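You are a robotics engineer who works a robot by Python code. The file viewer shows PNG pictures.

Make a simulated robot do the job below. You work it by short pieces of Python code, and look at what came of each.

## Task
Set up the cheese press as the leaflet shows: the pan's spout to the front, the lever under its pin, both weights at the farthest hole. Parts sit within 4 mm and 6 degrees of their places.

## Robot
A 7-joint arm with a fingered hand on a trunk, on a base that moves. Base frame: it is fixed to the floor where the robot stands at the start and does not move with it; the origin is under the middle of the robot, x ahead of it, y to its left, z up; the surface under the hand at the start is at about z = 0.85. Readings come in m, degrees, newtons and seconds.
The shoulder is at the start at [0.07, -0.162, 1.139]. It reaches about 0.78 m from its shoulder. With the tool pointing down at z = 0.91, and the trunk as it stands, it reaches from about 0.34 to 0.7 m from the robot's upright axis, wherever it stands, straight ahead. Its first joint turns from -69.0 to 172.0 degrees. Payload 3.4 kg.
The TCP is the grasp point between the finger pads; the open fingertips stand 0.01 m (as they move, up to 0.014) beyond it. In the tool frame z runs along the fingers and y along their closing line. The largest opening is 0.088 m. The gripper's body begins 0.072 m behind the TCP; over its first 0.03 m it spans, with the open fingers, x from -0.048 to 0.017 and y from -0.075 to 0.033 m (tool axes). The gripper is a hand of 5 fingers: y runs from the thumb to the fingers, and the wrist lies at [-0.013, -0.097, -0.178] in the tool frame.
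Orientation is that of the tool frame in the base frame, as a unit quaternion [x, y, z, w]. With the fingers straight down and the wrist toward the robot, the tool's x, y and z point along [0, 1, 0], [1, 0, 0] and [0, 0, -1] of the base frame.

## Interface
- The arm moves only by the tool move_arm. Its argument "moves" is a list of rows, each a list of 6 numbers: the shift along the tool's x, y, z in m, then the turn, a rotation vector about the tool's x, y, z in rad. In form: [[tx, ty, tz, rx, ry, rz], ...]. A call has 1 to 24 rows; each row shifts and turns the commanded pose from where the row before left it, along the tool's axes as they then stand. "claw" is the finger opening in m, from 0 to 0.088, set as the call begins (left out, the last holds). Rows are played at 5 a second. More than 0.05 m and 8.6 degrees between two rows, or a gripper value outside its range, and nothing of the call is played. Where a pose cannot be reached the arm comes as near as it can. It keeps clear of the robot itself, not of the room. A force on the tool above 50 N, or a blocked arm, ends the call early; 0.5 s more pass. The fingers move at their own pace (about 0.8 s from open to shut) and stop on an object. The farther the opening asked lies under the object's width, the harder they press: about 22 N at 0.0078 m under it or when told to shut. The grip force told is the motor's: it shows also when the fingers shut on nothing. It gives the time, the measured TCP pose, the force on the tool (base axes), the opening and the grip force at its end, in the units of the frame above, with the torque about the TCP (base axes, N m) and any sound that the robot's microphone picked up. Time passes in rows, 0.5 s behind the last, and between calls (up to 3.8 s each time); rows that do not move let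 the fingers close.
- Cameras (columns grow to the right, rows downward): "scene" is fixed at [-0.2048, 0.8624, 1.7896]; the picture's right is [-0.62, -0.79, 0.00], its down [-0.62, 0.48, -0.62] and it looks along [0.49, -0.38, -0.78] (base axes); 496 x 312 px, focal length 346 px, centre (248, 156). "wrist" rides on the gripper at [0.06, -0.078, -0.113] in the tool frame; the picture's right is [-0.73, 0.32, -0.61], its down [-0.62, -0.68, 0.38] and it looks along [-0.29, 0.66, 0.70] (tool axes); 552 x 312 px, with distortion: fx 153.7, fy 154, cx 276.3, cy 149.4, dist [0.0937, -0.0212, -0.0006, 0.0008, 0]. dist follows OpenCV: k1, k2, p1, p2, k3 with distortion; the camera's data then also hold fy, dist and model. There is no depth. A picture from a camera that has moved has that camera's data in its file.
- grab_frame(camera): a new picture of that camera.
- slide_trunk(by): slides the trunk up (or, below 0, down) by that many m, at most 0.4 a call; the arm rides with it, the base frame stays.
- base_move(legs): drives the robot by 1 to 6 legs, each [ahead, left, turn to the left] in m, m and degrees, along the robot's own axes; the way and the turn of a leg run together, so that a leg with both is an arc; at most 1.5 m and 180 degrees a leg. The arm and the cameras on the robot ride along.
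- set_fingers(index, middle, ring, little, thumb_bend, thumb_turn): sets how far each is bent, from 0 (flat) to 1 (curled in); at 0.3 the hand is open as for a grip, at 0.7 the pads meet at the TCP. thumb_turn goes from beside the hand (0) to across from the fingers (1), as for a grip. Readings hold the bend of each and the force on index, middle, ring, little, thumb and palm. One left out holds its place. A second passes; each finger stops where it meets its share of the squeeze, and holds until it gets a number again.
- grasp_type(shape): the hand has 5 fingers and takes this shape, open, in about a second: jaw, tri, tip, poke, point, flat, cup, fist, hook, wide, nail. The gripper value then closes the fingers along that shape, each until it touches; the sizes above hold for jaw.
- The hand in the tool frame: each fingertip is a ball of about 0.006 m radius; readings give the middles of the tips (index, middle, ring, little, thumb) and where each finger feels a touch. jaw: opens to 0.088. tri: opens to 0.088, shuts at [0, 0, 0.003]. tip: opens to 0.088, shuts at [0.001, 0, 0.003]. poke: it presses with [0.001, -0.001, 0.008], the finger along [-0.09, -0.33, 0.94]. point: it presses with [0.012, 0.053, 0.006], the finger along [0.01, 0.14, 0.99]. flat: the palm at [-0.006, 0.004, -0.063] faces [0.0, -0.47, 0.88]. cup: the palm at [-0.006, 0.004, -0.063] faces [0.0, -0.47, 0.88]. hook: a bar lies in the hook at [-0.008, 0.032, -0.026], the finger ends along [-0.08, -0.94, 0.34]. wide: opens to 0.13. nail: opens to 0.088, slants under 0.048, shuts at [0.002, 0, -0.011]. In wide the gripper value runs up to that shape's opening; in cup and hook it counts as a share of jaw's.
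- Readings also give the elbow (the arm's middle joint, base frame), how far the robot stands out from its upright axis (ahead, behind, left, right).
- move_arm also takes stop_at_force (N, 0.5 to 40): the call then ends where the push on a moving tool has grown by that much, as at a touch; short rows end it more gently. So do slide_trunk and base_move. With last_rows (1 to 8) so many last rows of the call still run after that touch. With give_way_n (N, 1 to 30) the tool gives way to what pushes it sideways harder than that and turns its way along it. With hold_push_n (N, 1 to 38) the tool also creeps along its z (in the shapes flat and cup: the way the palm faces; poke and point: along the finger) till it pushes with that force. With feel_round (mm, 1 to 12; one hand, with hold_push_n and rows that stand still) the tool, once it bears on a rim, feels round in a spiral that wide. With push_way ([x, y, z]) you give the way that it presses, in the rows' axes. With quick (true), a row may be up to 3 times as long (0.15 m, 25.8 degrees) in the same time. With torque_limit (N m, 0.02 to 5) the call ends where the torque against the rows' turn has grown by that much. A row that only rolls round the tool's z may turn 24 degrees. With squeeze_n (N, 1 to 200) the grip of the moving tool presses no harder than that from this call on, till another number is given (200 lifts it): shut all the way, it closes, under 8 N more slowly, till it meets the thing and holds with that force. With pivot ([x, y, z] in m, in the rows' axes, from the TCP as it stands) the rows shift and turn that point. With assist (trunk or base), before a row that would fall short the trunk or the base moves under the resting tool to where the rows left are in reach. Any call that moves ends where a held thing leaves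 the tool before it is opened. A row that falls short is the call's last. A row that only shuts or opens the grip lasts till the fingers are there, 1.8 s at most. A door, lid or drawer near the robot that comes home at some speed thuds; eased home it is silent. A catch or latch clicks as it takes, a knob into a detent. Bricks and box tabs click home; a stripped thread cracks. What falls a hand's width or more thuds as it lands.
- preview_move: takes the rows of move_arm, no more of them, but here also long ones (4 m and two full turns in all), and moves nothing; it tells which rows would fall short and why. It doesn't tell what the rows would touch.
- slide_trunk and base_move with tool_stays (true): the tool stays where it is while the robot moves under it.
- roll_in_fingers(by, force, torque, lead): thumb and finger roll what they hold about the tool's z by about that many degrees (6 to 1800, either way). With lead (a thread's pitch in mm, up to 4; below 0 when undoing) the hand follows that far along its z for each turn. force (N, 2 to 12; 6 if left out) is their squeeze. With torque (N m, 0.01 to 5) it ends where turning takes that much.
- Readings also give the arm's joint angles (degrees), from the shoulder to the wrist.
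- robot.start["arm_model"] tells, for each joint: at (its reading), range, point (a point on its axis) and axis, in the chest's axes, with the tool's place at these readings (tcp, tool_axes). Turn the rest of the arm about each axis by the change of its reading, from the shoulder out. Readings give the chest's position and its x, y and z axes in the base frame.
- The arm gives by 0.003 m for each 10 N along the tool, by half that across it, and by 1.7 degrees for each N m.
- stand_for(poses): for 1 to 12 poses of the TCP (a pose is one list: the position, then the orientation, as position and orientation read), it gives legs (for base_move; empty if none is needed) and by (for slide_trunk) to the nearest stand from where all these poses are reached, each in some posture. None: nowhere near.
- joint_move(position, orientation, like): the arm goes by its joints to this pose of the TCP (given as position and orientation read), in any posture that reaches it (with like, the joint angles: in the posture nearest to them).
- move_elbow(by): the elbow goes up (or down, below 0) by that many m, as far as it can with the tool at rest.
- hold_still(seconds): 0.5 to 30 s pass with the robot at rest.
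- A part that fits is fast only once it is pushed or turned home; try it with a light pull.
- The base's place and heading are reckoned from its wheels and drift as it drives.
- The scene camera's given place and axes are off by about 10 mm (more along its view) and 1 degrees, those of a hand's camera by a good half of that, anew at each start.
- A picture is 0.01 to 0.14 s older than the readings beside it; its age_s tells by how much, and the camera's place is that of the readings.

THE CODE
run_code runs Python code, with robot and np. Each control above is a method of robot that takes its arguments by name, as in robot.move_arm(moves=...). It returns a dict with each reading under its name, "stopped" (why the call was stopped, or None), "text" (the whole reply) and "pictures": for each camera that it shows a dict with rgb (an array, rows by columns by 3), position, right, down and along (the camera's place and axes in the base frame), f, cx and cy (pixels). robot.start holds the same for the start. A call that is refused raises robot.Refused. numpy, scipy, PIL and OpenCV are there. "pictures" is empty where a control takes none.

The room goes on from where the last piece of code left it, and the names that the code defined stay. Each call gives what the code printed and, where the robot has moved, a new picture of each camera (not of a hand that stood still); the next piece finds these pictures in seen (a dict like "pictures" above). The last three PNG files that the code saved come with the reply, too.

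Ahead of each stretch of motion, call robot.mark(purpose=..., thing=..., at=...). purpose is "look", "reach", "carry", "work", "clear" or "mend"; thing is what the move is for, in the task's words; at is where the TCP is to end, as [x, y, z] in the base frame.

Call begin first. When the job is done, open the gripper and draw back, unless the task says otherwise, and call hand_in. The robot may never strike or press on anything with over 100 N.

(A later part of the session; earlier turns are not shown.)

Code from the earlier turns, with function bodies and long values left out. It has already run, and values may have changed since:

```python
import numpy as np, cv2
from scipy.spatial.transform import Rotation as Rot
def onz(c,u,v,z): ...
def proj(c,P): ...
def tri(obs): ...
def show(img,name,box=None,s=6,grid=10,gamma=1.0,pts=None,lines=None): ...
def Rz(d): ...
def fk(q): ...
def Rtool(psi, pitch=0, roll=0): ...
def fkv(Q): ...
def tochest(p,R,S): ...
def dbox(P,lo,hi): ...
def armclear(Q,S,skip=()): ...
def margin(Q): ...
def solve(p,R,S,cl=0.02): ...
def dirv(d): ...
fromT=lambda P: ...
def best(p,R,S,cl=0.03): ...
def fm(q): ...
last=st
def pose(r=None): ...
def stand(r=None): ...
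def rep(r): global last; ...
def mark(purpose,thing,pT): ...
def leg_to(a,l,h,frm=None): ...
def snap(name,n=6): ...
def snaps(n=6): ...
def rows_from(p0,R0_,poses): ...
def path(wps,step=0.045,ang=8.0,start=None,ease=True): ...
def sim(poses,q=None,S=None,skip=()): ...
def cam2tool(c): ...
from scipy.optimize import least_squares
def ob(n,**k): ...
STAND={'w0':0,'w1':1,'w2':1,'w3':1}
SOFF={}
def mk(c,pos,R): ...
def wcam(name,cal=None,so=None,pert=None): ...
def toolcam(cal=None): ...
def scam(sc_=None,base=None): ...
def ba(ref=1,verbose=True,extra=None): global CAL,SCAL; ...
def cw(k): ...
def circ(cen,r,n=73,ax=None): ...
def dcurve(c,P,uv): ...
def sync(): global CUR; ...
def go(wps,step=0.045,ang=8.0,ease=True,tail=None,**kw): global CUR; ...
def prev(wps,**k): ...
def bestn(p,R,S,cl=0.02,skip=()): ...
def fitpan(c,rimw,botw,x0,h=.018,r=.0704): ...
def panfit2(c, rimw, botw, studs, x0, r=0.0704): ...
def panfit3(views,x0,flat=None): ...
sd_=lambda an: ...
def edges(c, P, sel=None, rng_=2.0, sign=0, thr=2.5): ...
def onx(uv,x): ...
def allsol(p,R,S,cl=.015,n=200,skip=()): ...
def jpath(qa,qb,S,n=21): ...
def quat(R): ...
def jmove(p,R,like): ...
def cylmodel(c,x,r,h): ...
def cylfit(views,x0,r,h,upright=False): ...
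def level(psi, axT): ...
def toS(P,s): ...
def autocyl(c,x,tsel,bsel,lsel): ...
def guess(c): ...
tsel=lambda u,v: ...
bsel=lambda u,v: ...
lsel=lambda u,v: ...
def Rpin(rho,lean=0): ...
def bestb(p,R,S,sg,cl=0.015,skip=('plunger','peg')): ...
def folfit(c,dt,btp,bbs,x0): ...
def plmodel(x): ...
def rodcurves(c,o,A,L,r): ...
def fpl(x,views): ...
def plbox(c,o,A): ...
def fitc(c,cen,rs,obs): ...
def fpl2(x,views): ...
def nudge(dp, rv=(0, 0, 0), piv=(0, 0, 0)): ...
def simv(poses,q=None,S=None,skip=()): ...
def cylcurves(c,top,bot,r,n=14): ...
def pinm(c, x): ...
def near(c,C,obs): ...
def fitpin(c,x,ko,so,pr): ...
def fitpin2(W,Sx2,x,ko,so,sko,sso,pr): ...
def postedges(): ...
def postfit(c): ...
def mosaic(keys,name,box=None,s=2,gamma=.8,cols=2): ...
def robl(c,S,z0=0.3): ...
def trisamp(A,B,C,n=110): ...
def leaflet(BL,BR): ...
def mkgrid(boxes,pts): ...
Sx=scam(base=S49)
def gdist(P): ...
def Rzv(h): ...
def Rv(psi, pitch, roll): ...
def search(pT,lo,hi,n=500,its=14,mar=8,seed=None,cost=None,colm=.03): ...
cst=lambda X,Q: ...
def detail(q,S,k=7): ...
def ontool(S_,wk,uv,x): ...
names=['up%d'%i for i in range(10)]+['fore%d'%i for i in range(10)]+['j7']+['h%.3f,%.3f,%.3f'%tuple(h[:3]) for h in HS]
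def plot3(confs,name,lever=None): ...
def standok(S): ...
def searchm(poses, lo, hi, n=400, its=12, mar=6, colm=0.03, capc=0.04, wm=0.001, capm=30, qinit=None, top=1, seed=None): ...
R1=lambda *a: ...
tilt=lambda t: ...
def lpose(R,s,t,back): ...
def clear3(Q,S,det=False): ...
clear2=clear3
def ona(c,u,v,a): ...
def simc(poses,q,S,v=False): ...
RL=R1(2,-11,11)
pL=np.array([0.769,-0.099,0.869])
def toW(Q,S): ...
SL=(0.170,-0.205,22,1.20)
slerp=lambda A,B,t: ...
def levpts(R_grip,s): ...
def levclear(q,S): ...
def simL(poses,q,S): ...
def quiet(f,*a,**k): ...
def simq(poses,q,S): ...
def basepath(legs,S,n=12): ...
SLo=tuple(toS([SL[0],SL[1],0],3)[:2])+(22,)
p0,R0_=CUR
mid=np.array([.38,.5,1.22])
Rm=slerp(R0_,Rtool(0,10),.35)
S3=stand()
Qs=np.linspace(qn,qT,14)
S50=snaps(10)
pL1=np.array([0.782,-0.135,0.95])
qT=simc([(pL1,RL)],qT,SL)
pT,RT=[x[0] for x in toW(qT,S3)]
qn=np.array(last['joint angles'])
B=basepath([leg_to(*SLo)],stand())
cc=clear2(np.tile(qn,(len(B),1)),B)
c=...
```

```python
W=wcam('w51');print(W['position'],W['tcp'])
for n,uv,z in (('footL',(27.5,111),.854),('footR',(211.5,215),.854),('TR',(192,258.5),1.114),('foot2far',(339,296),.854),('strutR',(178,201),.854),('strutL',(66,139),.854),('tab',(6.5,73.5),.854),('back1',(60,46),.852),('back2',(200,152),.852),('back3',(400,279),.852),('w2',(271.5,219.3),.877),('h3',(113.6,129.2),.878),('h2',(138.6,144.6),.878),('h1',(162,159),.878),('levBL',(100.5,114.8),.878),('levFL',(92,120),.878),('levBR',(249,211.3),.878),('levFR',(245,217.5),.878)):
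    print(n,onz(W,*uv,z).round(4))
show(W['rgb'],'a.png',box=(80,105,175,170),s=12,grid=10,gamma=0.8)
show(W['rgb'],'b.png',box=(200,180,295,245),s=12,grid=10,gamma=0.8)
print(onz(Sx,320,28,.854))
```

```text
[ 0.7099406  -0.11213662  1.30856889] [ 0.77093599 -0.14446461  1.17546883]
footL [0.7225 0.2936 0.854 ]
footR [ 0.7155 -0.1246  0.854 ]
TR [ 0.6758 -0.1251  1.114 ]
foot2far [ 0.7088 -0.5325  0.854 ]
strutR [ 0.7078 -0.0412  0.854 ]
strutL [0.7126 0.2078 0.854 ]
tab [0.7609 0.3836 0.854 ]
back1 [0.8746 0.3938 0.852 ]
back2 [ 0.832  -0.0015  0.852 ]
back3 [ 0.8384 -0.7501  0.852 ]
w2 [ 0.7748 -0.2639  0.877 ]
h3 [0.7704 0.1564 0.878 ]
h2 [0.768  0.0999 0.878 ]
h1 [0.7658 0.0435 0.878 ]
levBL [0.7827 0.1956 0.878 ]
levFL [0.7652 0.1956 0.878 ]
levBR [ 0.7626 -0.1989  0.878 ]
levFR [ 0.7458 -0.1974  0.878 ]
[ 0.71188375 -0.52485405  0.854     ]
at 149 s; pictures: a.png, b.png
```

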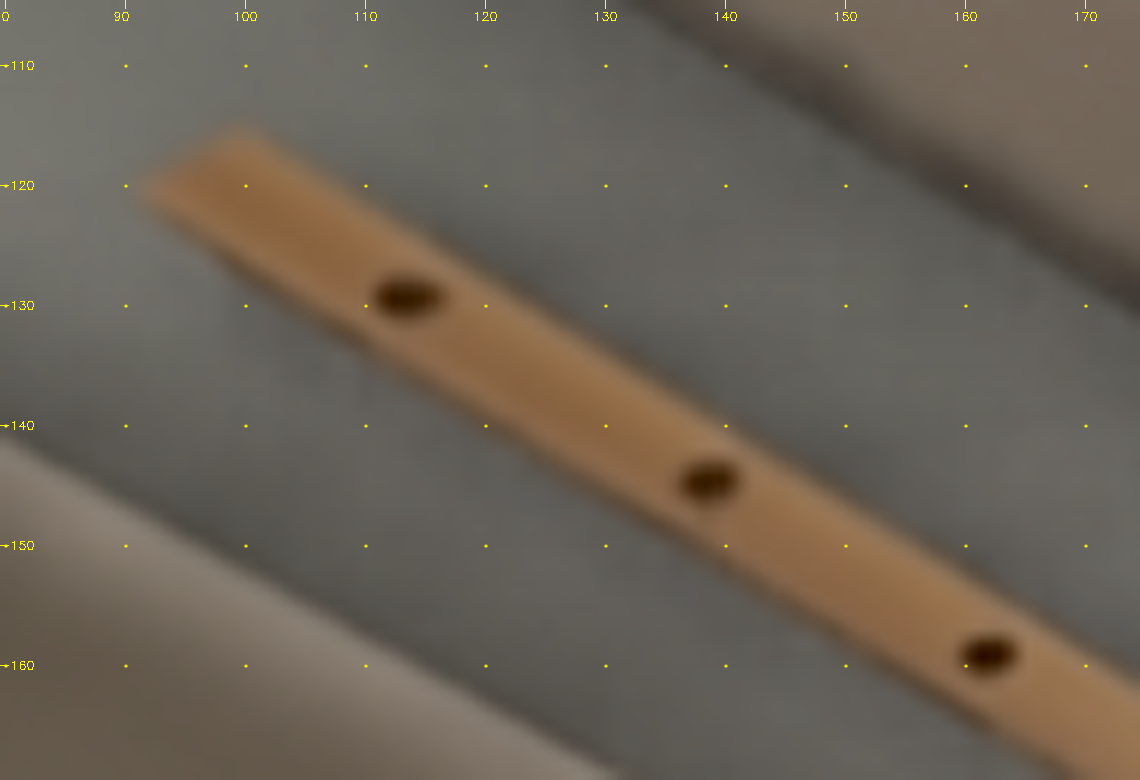

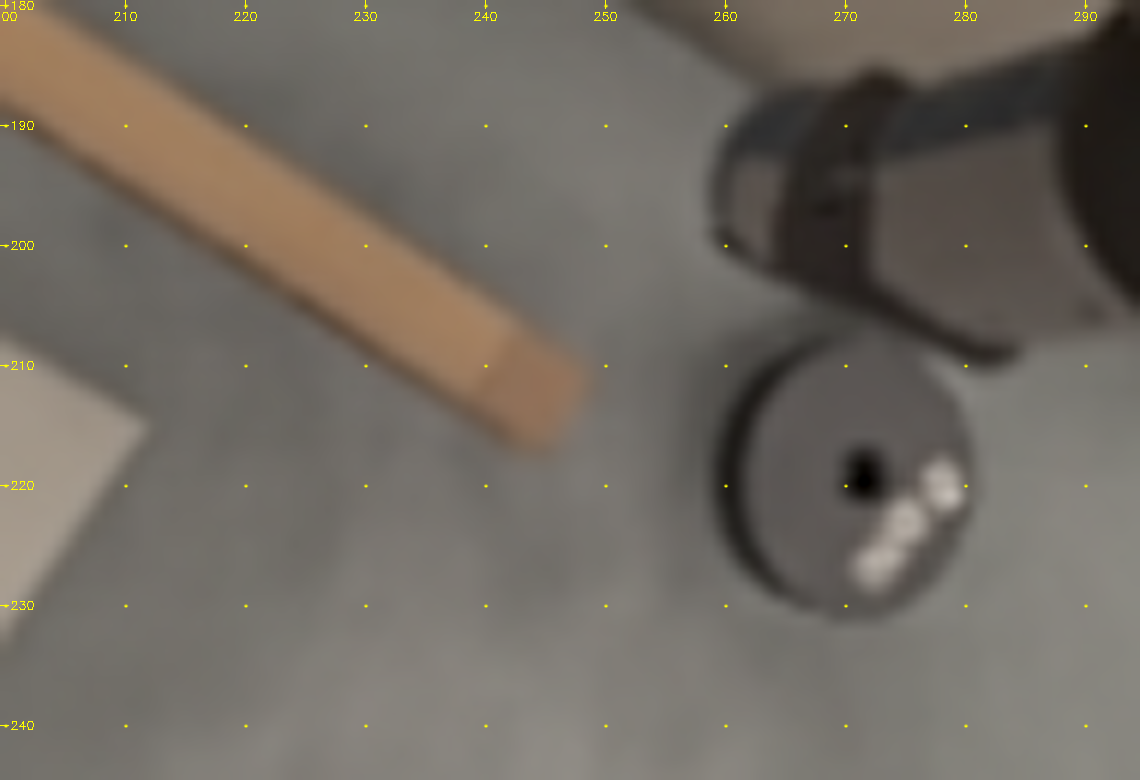

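```python
SOFF[4]=np.array([0.008,0.004,0.])
def Sw(s,z=None):
    S=stand();so=SOFF[s];Q=Rz(np.degrees(so[2]));p=Q@np.array([S[0]-.3,S[1]-.4,0])+[.3+so[0],.4+so[1],0];return (p[0],p[1],S[2]+np.degrees(so[2]),S[3] if z is None else z)
qn=np.array(last['joint angles']);print(Sw(4))
LEVBOX=([.758,-.194,.852],[.774,.0,.878])
pL=np.array([0.7665,-0.102,0.869])
for z in (1.19,1.205,1.22,1.235):
  S=Sw(4,z);p1,R1_=[x[0] for x in toW(qn,S)]
  for pit,ro in ((-11,11),(-13,11),(-13,13)):
    RL=R1(-1,pit,ro);w=[(np.array([0.771,-0.134,0.912]),RL),(np.array([0.7665,-0.118,0.878]),RL),(pL,RL)]
    Q,e,c,m=simq(path(w,start=(p1,R1_),step=.012)[1],qn,S);d,_=clear2(Q,S,det=True)
    print(z,pit,ro,'e %.4f'%e,'wrist %.3f elbow %.3f cam %.3f tips %.3f ring %.3f'%(d[:,17:21].min(),d[:,5:14].min(),d[:,-3].min()-.006,(d[-1,21:24].min()-.01)/4,(d[-1,names.index('h-0.022,0.009,-0.024')]-.005)/5),Q[-1].round())
print([clear2(qn,Sw(4,z))[0].round(3) for z in np.arange(1.2,1.43,.02)])
```

```text
(np.float64(0.1658321247295954), np.float64(-0.20599759618467406), np.float64(21.601496438707997), np.float64(1.4275))
1.19 -11 11 e 0.0000 wrist 0.011 elbow 0.016 cam 0.020 tips 0.002 ring 0.001 [  92.   30. -122.   81.   67.  -46.   95.]
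1.19 -13 11 e 0.0000 wrist 0.015 elbow 0.016 cam 0.024 tips 0.001 ring 0.001 [  92.   30. -122.   79.   71.  -46.   91.]
1.19 -13 13 e 0.0000 wrist 0.018 elbow 0.014 cam 0.027 tips 0.001 ring 0.001 [  92.   31. -121.   80.   70.  -44.   92.]
1.205 -11 11 e 0.0000 wrist 0.011 elbow 0.021 cam 0.018 tips 0.002 ring 0.001 [  90.   29. -122.   79.   66.  -45.   95.]
1.205 -13 11 e 0.0000 wrist 0.015 elbow 0.022 cam 0.019 tips 0.001 ring 0.001 [  90.   29. -122.   77.   70.  -44.   91.]
1.205 -13 13 e 0.0000 wrist 0.018 elbow 0.019 cam 0.019 tips 0.001 ring 0.001 [  90.   30. -122.   78.   69.  -43.   92.]
1.22 -11 11 e 0.0000 wrist 0.011 elbow 0.026 cam 0.013 tips 0.002 ring 0.001 [  88.   28. -123.   77.   65.  -43.   96.]
1.22 -13 11 e 0.0000 wrist 0.015 elbow 0.026 cam 0.013 tips 0.001 ring 0.001 [  88.   28. -122.   76.   69.  -43.   92.]
1.22 -13 13 e 0.0000 wrist 0.018 elbow 0.024 cam 0.013 tips 0.001 ring 0.001 [  88.   29. -122.   76.   68.  -42.   93.]
1.235 -11 11 e 0.0000 wrist 0.011 elbow 0.030 cam 0.012 tips 0.002 ring 0.001 [  86.   28. -123.   75.   63.  -42.   96.]
1.235 -13 11 e 0.0000 wrist 0.015 elbow 0.031 cam 0.013 tips 0.001 ring 0.001 [  86.   27. -123.   74.   68.  -42.   92.]
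1.235 -13 13 e 0.0000 wrist 0.018 elbow 0.028 cam 0.013 tips 0.001 ring 0.001 [  86.   28. -122.   74.   67.  -40.   93.]
[np.float64(0.024), np.float64(0.018), np.float64(0.022), np.float64(0.035), np.float64(0.05), np.float64(0.05), np.float64(0.05), np.float64(0.05), np.float64(0.05), np.float64(0.05), np.float64(0.05), np.float64(0.05)]
at 149 s; pictures: none, as the robot has not moved
```

```python
rep(robot.slide_trunk(by=-0.215))
c=snap('w52',8);STAND['w52']=4;S52=snaps(10);W=cw('w52');print(W['position'],W['tcp'])
LT=lambda l,da,z:np.array([0.7738+(l-0.0475)*.047+da,l,z])
lv=[np.linspace(LT(-.194,da,z),LT(.2,da,z),30) for da,z in ((-.008,.878),(.008,.878),(-.008,.852))]
show(c['rgb'],'a.png',s=3,grid=20,gamma=0.6,lines=[proj(W,l) for l in lv])
show(S52['rgb'],'c.png',box=(220,0,480,130),s=5,grid=20,gamma=0.7)
```

```text
t 152.4 stop None p [ 0.7712 -0.145   0.9616] psi 1.5 z [-0.195  0.188 -0.963] F [-1.2  0.  -0.5] T [-0.   -0.01  0.03] w 0.0389 gf 0.0
   q [101.1, 38.4, -120.9, 86.9, 75.2, -49.4, 82.4] S [ 0.157 -0.21  21.594  1.213] ff [0.1, 0.0, 0.0, 0.0, 0.0, 0.0]
[ 0.71717297 -0.10790433  1.09446377] [ 0.77825635 -0.14007037  0.96136483]
at 152 s; pictures: scene, wrist, a.png, c.png
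```

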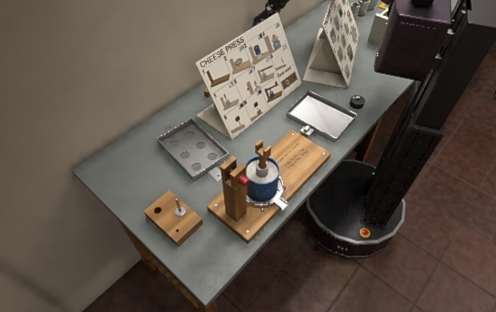

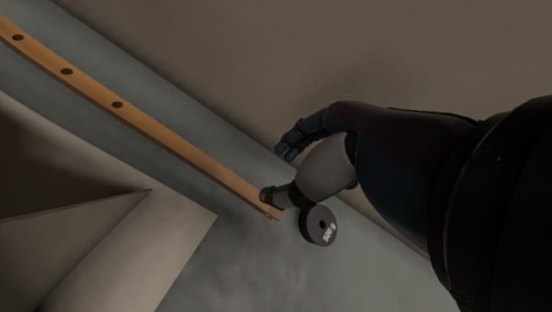

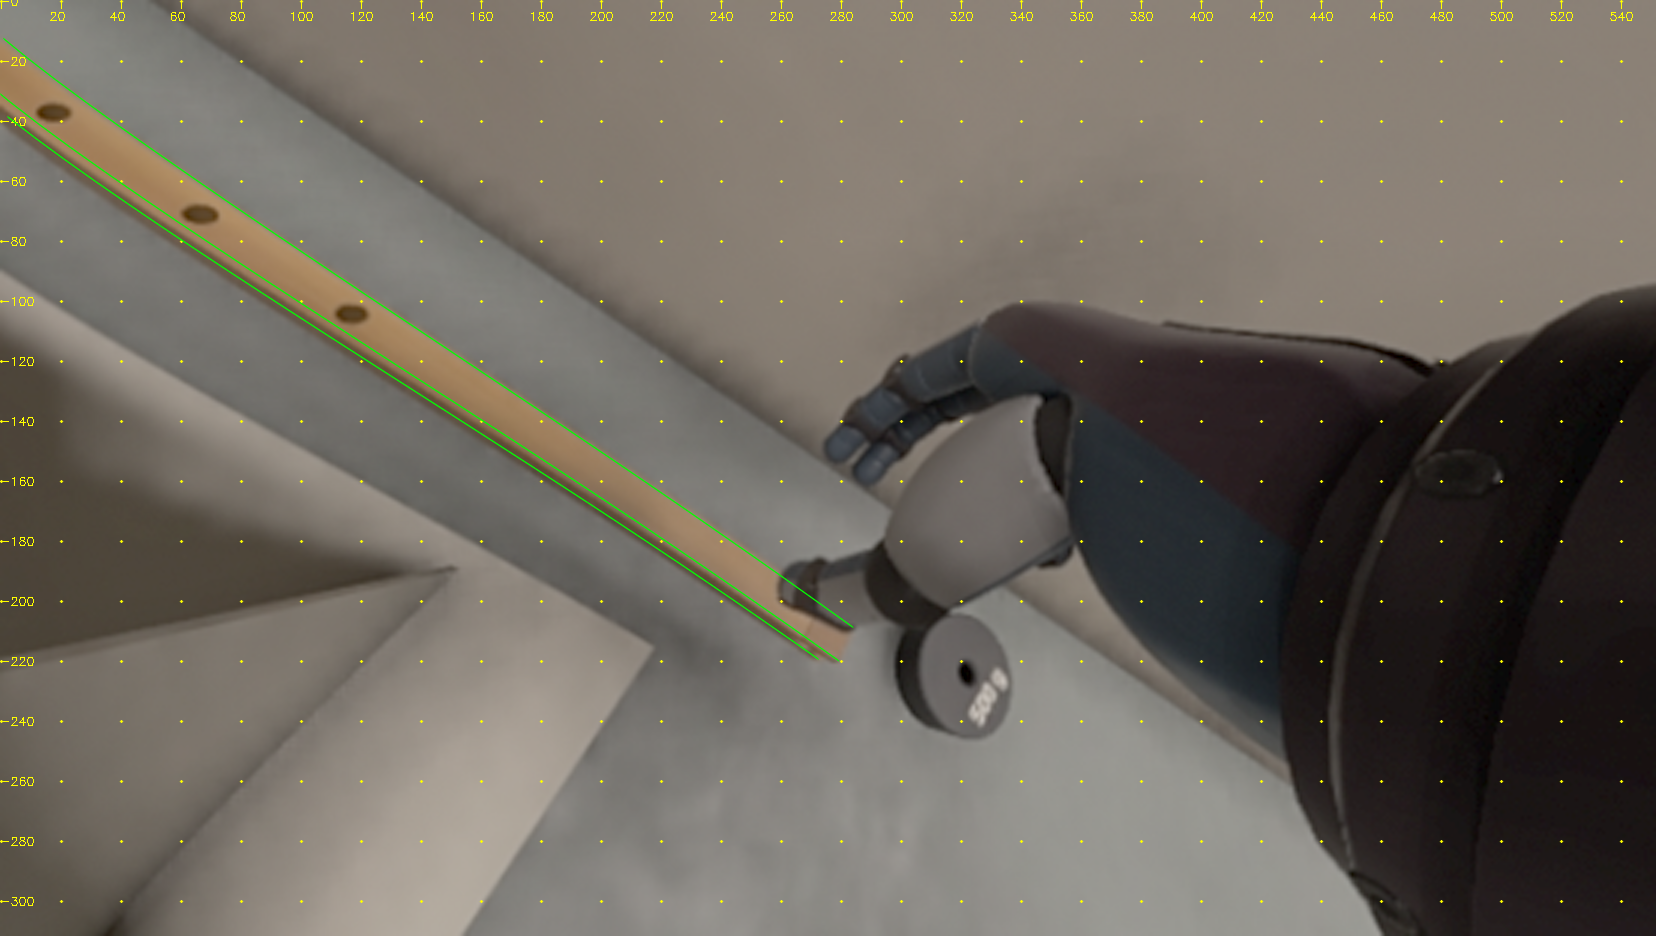

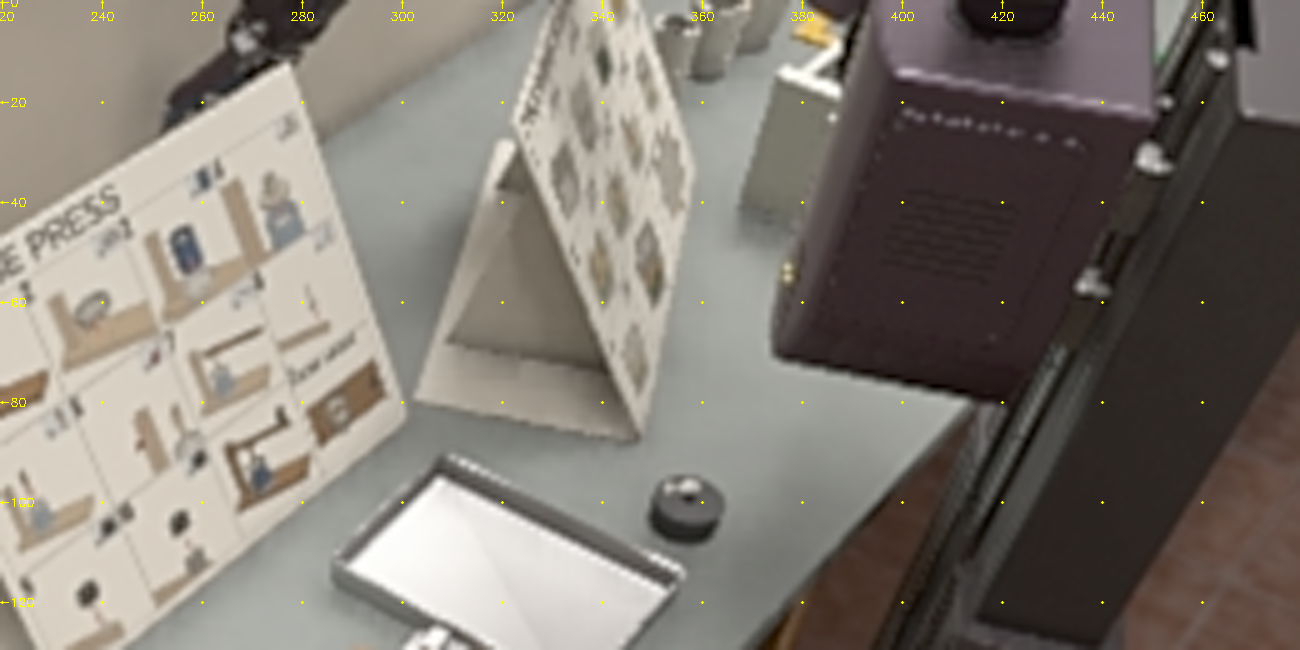

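```python
A=cw('w51');B_=cw('w52')
for n,ua,ub in (('h3',(113.5,129.4),(17.3,37)),('h2',(138.6,144.6),(66.3,71)),('h1',(161.8,159.1),(116.7,104.2)),('w2',(271.5,219.3),(321.7,223.7)),('footR',(211.8,215),(218,215.3)),('strut',(178,201),(152,189)),('FR',(245,217.8),(278.7,220.5))):
    P,e=tri([(A,*ua),(B_,*ub)]);print(n,P.round(4),e,onz(B_,*ub,.878).round(4))
for da,z in ((-.008,.878),(.008,.878),(-.008,.852)):
    l_=np.linspace(LT(-.14,da,z),LT(.02,da,z),20);ed=edges(B_,l_,None,1.5);P=np.array([onz(B_,*uv,z) for uv in ed]);k=np.polyfit(P[:,1]+.1,P[:,0],1);print(da,z,len(ed),k.round(4))
show(B_['rgb'],'b.png',box=(220,165,345,255),s=10,grid=10,gamma=0.7)
```

```text
h3 [0.7775 0.1598 0.8787] [array([-0.2,  0.1]), array([ 0.5, -0.1])] [0.7773 0.1608 0.878 ]
h2 [0.7755 0.104  0.8782] [array([-0.3,  0.1]), array([ 0.7, -0.2])] [0.775  0.1043 0.878 ]
h1 [0.7731 0.0479 0.8777] [array([-0.2,  0.1]), array([ 0.4, -0.1])] [0.7726 0.0478 0.878 ]
w2 [ 0.7832 -0.2607  0.8746] [array([ 0., -0.]), array([0. , 0.1])] [ 0.7823 -0.2583  0.878 ]
footR [ 0.7235 -0.1211  0.8618] [array([-0. ,  0.1]), array([ 0.1, -0.2])] [ 0.7229 -0.1203  0.878 ]
strut [ 0.7151 -0.0363  0.8479] [array([-0.2,  0.3]), array([ 0.5, -0.5])] [ 0.7148 -0.0451  0.878 ]
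FR [ 0.7532 -0.1936  0.8788] [array([ 0., -0.]), array([0. , 0.1])] [ 0.7534 -0.1939  0.878 ]
-0.008 0.878 11 [0.0445 0.7574]
0.008 0.878 20 [0.0429 0.7755]
-0.008 0.852 4 [0.0423 0.7571]
at 152 s; pictures: b.png
```

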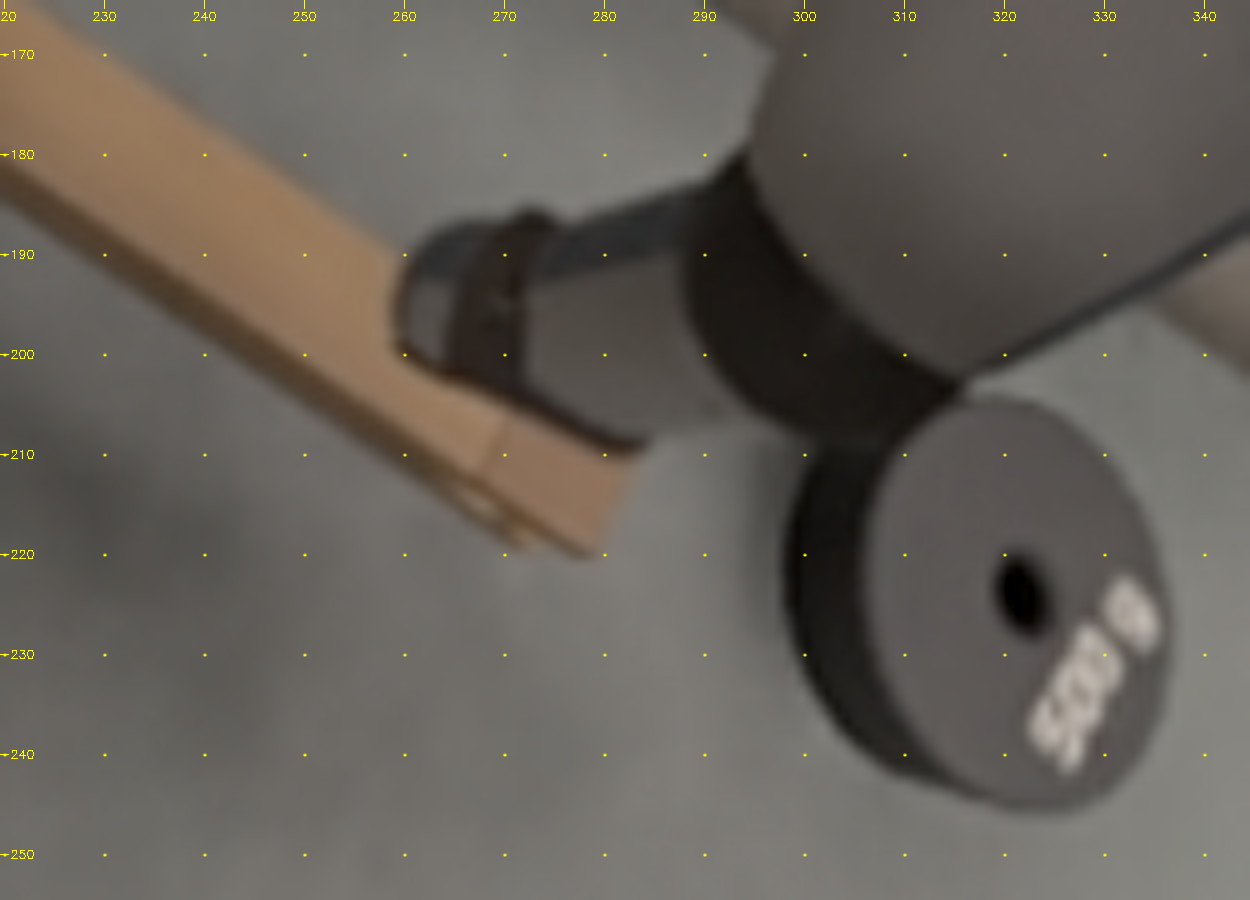

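```python
sync();RL=R1(-1.5,-12.5,12);pL=np.array([0.766,-0.102,0.870])
w=[(np.array([0.770,-0.134,0.912]),RL),(np.array([0.7655,-0.120,0.881]),RL),(pL,RL)]
S=Sw(4);Q,e,c_,m=simq(path(w,start=(CUR[0]+SOFF[4],CUR[1]),step=.012)[1],last['joint angles'],S);d,_=clear2(Q,S,det=True);print(d[:,17:21].min(1).round(3),d[:,5:14].min(),d[:,-3].min())
wo=[(toS(p,4),R) for p,R in w]
go(wo[:1],step=0.018,claw=0.034)
go(wo[1:],step=0.005,ease=False,stop_at_force=4)
c=snap('w53',8);STAND['w53']=4;S53=snaps(10);W=cw('w53');print(W['tcp'],(W['tcp']+c['tips']@W['Rt'].T).round(4));detail(last['joint angles'],Sw(4),6)
LT=lambda l,da,z:np.array([0.7665+(l+.1)*.0435+da,l,z])
lv=[np.linspace(LT(-.194,da,z),LT(.2,da,z),40) for da,z in ((-.0085,.878),(.0085,.878),(-.0085,.852))]
show(c['rgb'],'a.png',box=(180,90,380,260),s=6,grid=20,gamma=0.55,lines=[proj(W,l) for l in lv])
show(S53['rgb'],'c.png',box=(220,0,400,110),s=6,grid=20,gamma=0.7)
```

```text
[0.041 0.036 0.032 0.029 0.028 0.027 0.025 0.021 0.017 0.014] 0.02240929186344147 0.02347030112147331
t 154.2 stop None p [ 0.763  -0.1392  0.9129] psi -1.6 z [-0.204  0.214 -0.955] F [-0.5  0.5 -0.2] T [ 0.02  0.02 -0.01] w 0.0324 gf 0.1
   q [94.6, 36.6, -120.8, 85.1, 69.3, -47.0, 90.4] S [ 0.157 -0.21  21.594  1.213] ff [0.0, 0.1, 0.0, 0.0, 0.0, 0.0]
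    ["joints allow a turn about the tool's z of: [70.0, -30.0]"]
   err mm [ 1.  -1.2  0.9] deg 0.2
t 157.0 stop None p [ 0.7588 -0.1073  0.8707] psi -1.6 z [-0.204  0.214 -0.955] F [-0.3 -0.   0.5] T [-0.02  0.01 -0.01] w 0.0324 gf 0.0
   q [87.8, 29.6, -120.4, 77.8, 65.7, -44.5, 94.3] S [ 0.16  -0.21  21.594  1.218] ff [0.1, 0.0, 0.1, 0.1, 0.0, 0.0]
    ["joints allow a turn about the tool's z of: [60.0, -30.0]"]
   err mm [ 0.8 -1.3  0.7] deg 0.2
[ 0.76679103 -0.10348154  0.8696847 ] [[ 0.7892 -0.0963  0.863 ]
 [ 0.7876 -0.1115  0.8593]
 [ 0.7689 -0.1336  0.9106]
 [ 0.768  -0.1451  0.9142]
 [ 0.7439 -0.1022  0.8719]]
     fore9 [ 0.707 -0.15   1.06 ] 0.014
     fore8 [ 0.695 -0.172  1.075] 0.019
     fore1 [ 0.612 -0.327  1.178] 0.023
     h-0.022,0.009,-0.024 [ 0.78  -0.13   0.889] 0.025
     fore2 [ 0.624 -0.305  1.163] 0.028
     h-0.008,0.024,0.003 [ 0.79  -0.111  0.863] 0.028
at 157 s; pictures: scene, wrist, a.png, c.png
```

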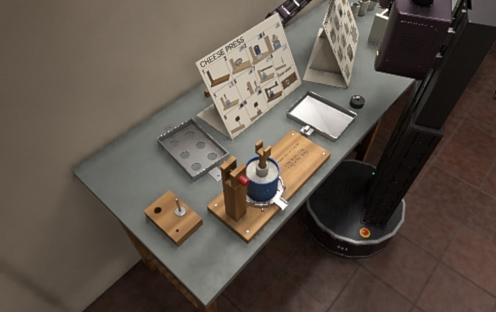

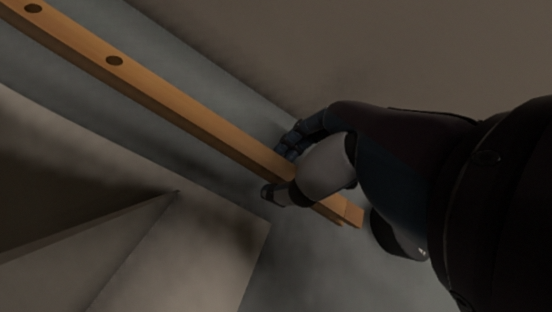

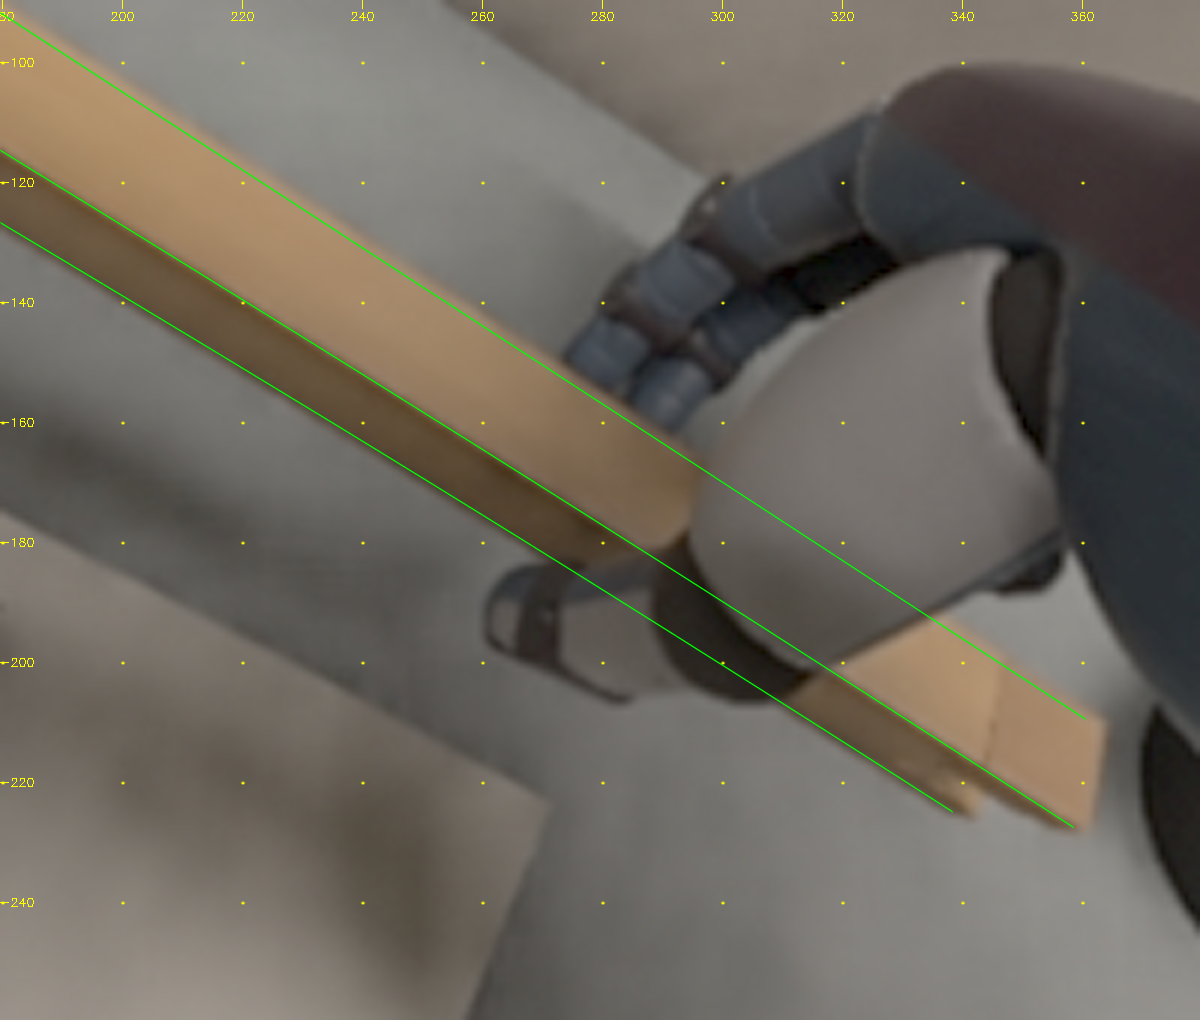

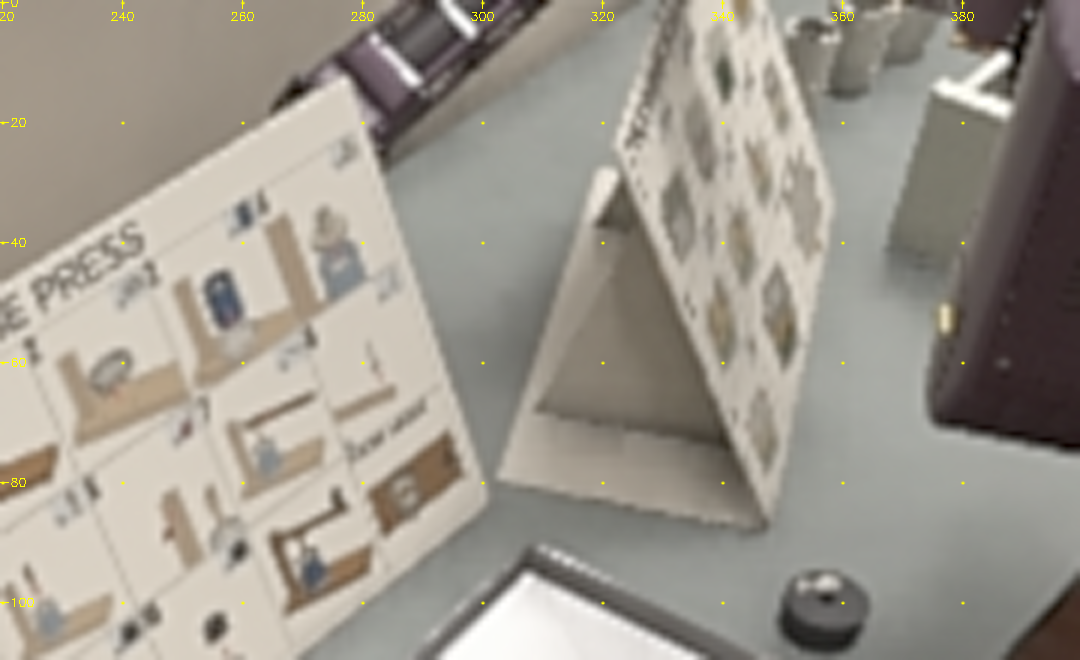

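```python
rep(robot.move_arm(moves=[[0]*6]*3,claw=0.0,squeeze_n=200))
c=snap('w54',8);STAND['w54']=4;W=cw('w54');print(W['tcp'],c['tips'])
show(c['rgb'],'a.png',s=3,grid=20,gamma=0.55,lines=[proj(W,l) for l in lv])
```

```text
t 158.9 stop None p [ 0.759  -0.1075  0.8711] psi -1.7 z [-0.199  0.211 -0.957] F [-0.3  0.9  0.4] T [ 0.02 -0.01 -0.02] w 0.0126 gf 22.3
   q [87.8, 29.7, -120.4, 77.9, 65.6, -44.5, 94.4] S [ 0.16  -0.211 21.594  1.218] ff [11.2, 9.7, 0.0, 0.0, 20.8, 0.1]
    ['mean force: [0.1, -0.01, 0.23]', 'touch: [[0.0064, 0.0077, 0.0037], [-0.0087, 0.0079, 0.0035], -, -, [0.0004, -0.0104, 0.0015]]', "joints allow a turn about the tool's z of: [60.0, -30.0]"]
[ 0.76690359 -0.10377096  0.87012211] [[ 0.007   0.0117  0.0033]
 [-0.008   0.0122  0.0031]
 [-0.021  -0.0066 -0.051 ]
 [-0.0314 -0.0056 -0.0568]
 [ 0.0002 -0.0133  0.0021]]
at 159 s; pictures: scene, wrist, a.png
```

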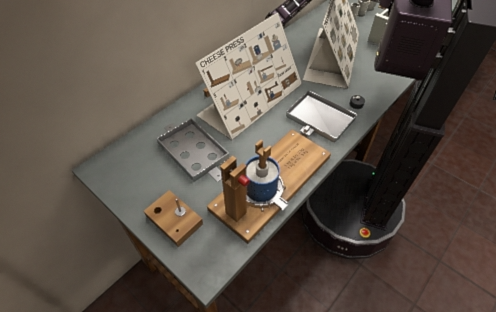

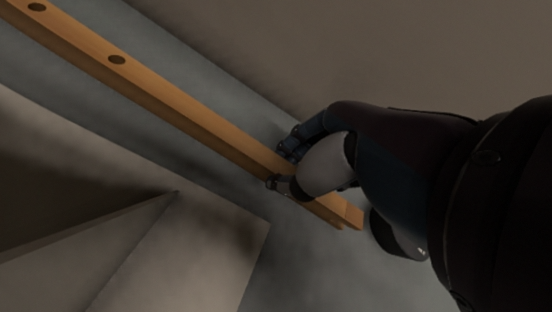

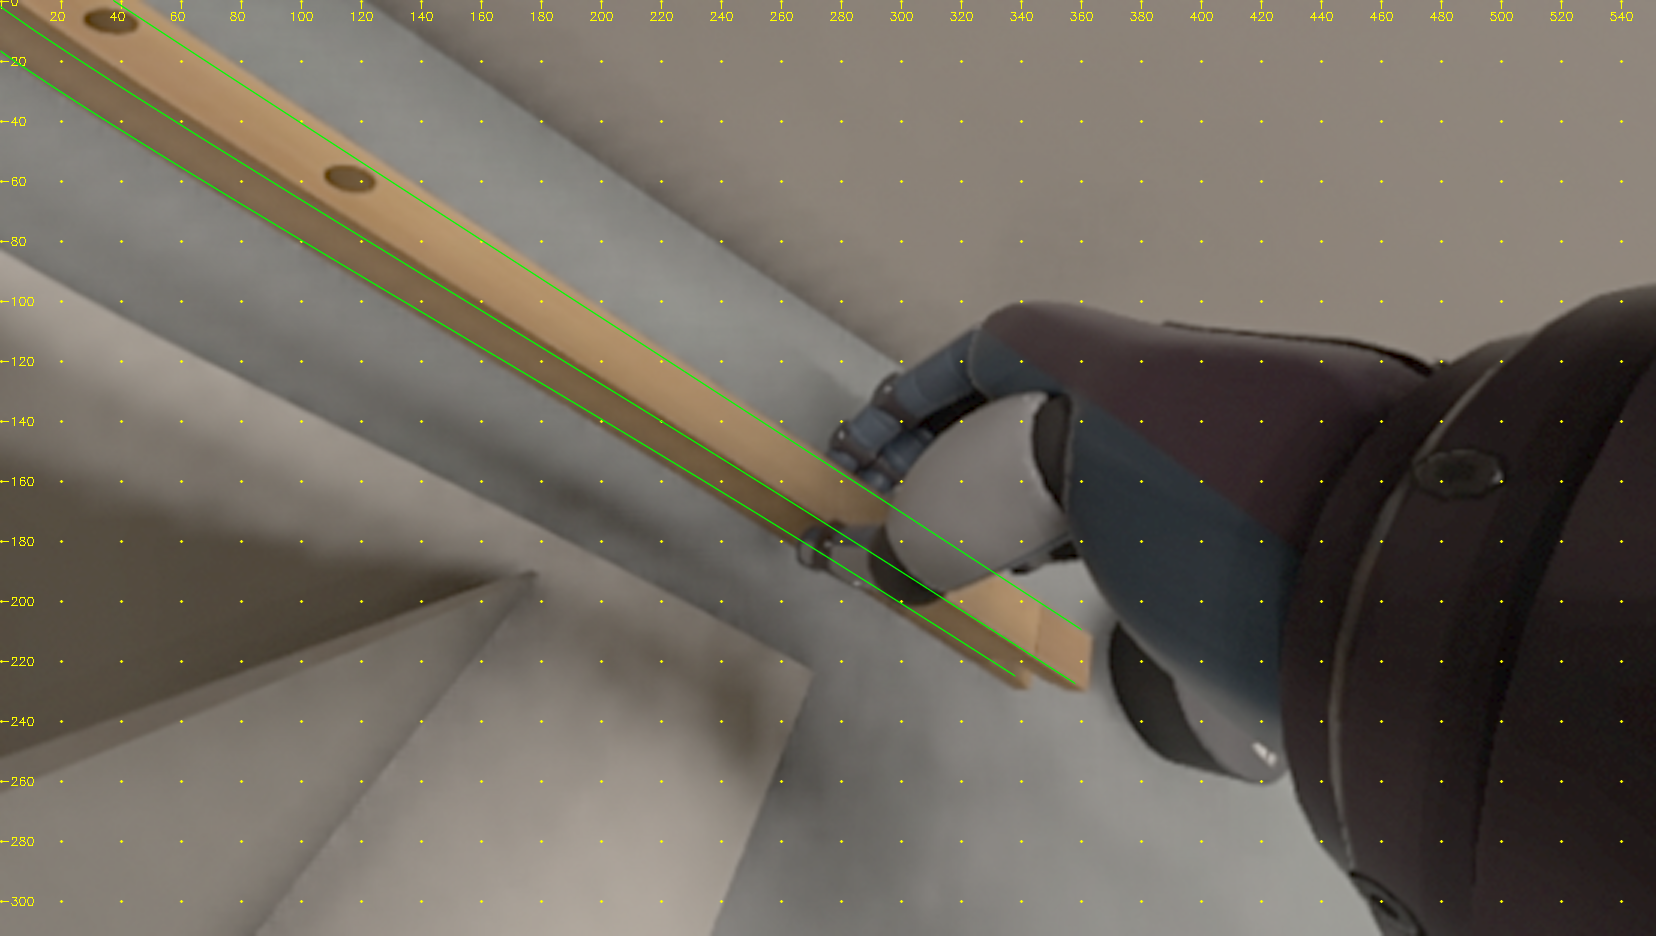

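```python
mark('carry','lever',(.3138,.449,1.088))
sync();pc=CUR[0];Rc=CUR[1]
go([(pc+[.002,-.012,.012],Rc),(pc+[.007,-.029,.042],Rc)],step=0.012)
c=snap('w55',8);STAND['w55']=4;W=cw('w55');print(W['tcp'],c['tips'])
show(c['rgb'],'a.png',s=3,grid=20,gamma=0.55,lines=[proj(cw('w54'),l) for l in lv])
```

```text
t 160.6 stop None p [ 0.7648 -0.136   0.911 ] psi -1.7 z [-0.2    0.21  -0.957] F [ 0.9  0.5 -1.1] T [-0.04 -0.06  0.01] w 0.0123 gf 22.2
   q [92.9, 36.1, -119.3, 83.7, 68.7, -47.4, 89.8] S [ 0.16  -0.211 21.594  1.218] ff [10.4, 10.1, 0.0, 0.1, 20.2, 0.0]
    ['touch: [[0.0074, 0.0075, 0.0029], [-0.0081, 0.0079, 0.003], -, -, [0.0001, -0.0095, 0.0024]]', "joints allow a turn about the tool's z of: [70.0, -30.0]"]
   err mm [-1.1  0.8 -1.1] deg 0.4
[ 0.77410245 -0.13210685  0.91057572] [[ 0.0072  0.0107  0.0031]
 [-0.008   0.0122  0.0031]
 [-0.0211 -0.0035 -0.055 ]
 [-0.0312 -0.0047 -0.0593]
 [ 0.0002 -0.0133  0.0021]]
at 161 s; pictures: scene, wrist, a.png
```

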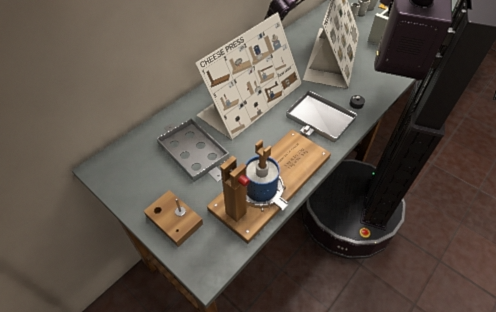

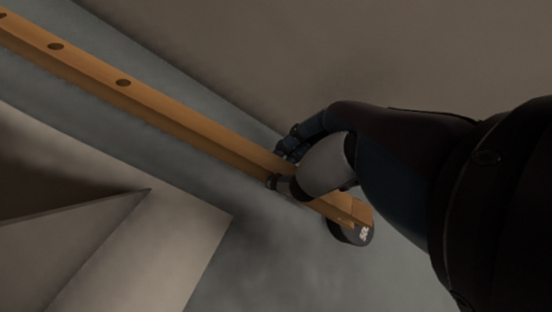

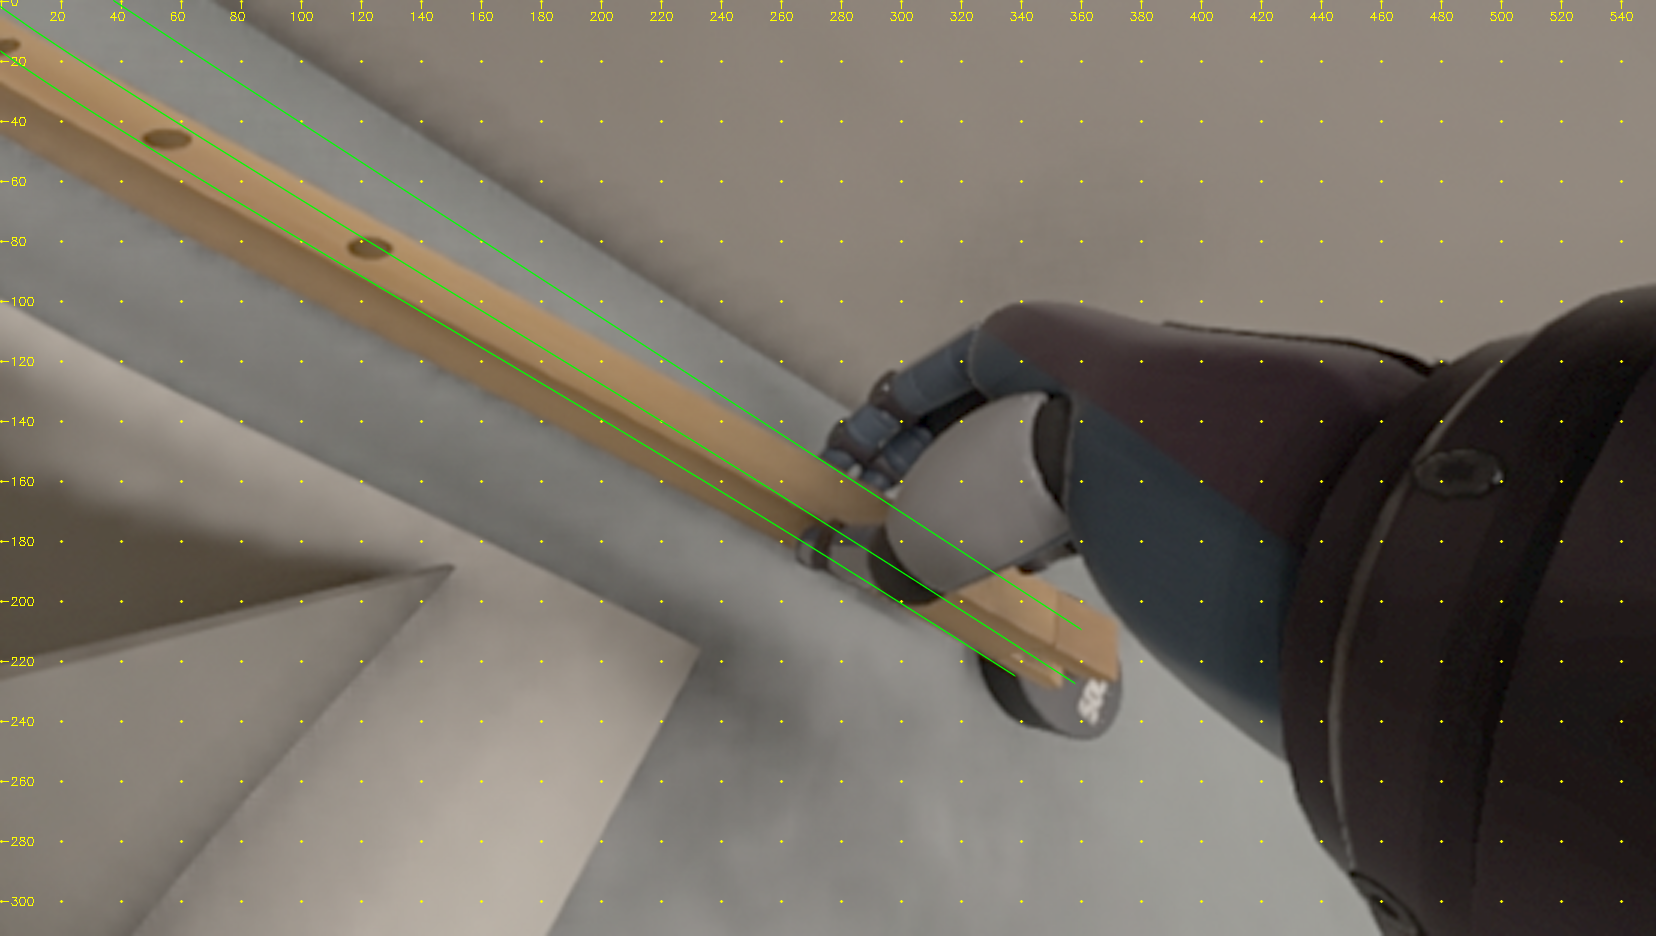

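```python
LW,LH=0.0085,0.013;YH=[.2415,.298,.354]
def levE(y0=.0,y1=.394,n=40): return {k:np.linspace([x,y0,z],[x,y1,z],n) for k,(x,z) in dict(ft=(-LW,LH),bt=(LW,LH),fb=(-LW,-LH)).items()}
def levfit(c,x0,pts,sel,its=2,prior=None):
    # x: origin (world), rotvec
    obs={}
    def T(x,P): return x[:3]+np.asarray(P)@Rot.from_rotvec(x[3:]).as_matrix().T
    def f(x):
        out=[(proj(c,T(x,m))[0]-uv)/s for m,uv,s in pts]+[dcurve(c,T(x,levE()[k]),o)/.7 for k,o in obs.items() if o]
        if prior is not None: out.append(prior(x))
        return np.concatenate(out)
    x=least_squares(f,x0,x_scale=[.001]*3+[.01]*3).x
    for it in range(its):
        obs={k:edges(c,T(x,levE()[k]),[i for i in sel if 5<proj(c,T(x,levE()[k][i]))[0,0]],2.0,thr=2) for k in levE()}
        o=least_squares(f,x,x_scale=[.001]*3+[.01]*3,loss='soft_l1');x=o.x
    A=Rot.from_rotvec(x[3:]).as_matrix();oT=c['Rt'].T@(x[:3]-c['tcp']);AT=c['Rt'].T@A
    print('end',x[:3].round(4),'far',T(x,[0,.394,0]).round(4),'yaw %.1f rise %.1f roll %.1f'%(np.degrees(np.arctan2(-A[0,1],A[1,1])),np.degrees(np.arcsin(A[2,1])),np.degrees(np.arcsin(-A[2,0]))),'rms %.2f'%o.fun.std(),'tcp in lever',(AT.T@-oT).round(4))
    return x,oT,AT,[proj(c,T(x,e)) for e in levE().values()]
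SEL1=[4,5]+list(range(13,34))
x0=np.r_[.7624,-.194,.865,0,0,-.043]
H=lambda i:(0,YH[i],LH)
x54=levfit(cw('w54'),x0,[(H(0),(116.3,59.2),.5),(H(1),(37,7),1),((-LW,0,LH),(361.5,230),1),((LW,0,LH),(363.3,211),1),((-LW,0,-LH),(339,229),1.5)],list(range(13,30)))
x55=levfit(W,x0+[.007,-.029,.05,-.14,0,0],[(H(0),(123,82.3),.5),(H(1),(55.3,46),.7),((-LW,0,LH),(371.5,225),1),((LW,0,LH),(372.5,207),1),((-LW,0,-LH),(351,228),1.5)],list(range(13,34)))
for xx in (x54,x55):
    print([ (xx[2].T@(np.array(p)-xx[1])).round(4) for p in [(-.022,.009,-.024),(-.034,.008,-.039),(.007,.011,.003),(-.008,.012,.003),(0,-.0133,.002)]])
show(W['rgb'],'a.png',box=(240,130,400,260),s=8,grid=10,gamma=0.55,lines=x55[3])
```

```text
end [ 0.7615 -0.1963  0.867 ] far [0.7841 0.197  0.8655] yaw -3.3 rise -0.2 roll -0.7 rms 0.68 tcp in lever [0.0002 0.0927 0.0035]
end [ 0.7719 -0.2241  0.9194] far [0.7803 0.1662 0.8657] yaw -1.2 rise -7.8 roll 0.1 rms 0.53 tcp in lever [0.0002 0.0923 0.0038]
[array([0.014 , 0.0665, 0.0197]), array([0.0163, 0.0517, 0.0317]), array([ 0.0103,  0.1005, -0.0005]), array([ 0.011 ,  0.0859, -0.0038]), array([-0.0132,  0.0927,  0.0046])]
[array([0.0129, 0.0638, 0.0166]), array([0.0145, 0.0474, 0.0267]), array([0.0107, 0.1002, 0.001 ]), array([ 0.0109,  0.0861, -0.0042]), array([-0.0132,  0.0927,  0.0048])]
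at 161 s; pictures: a.png
```

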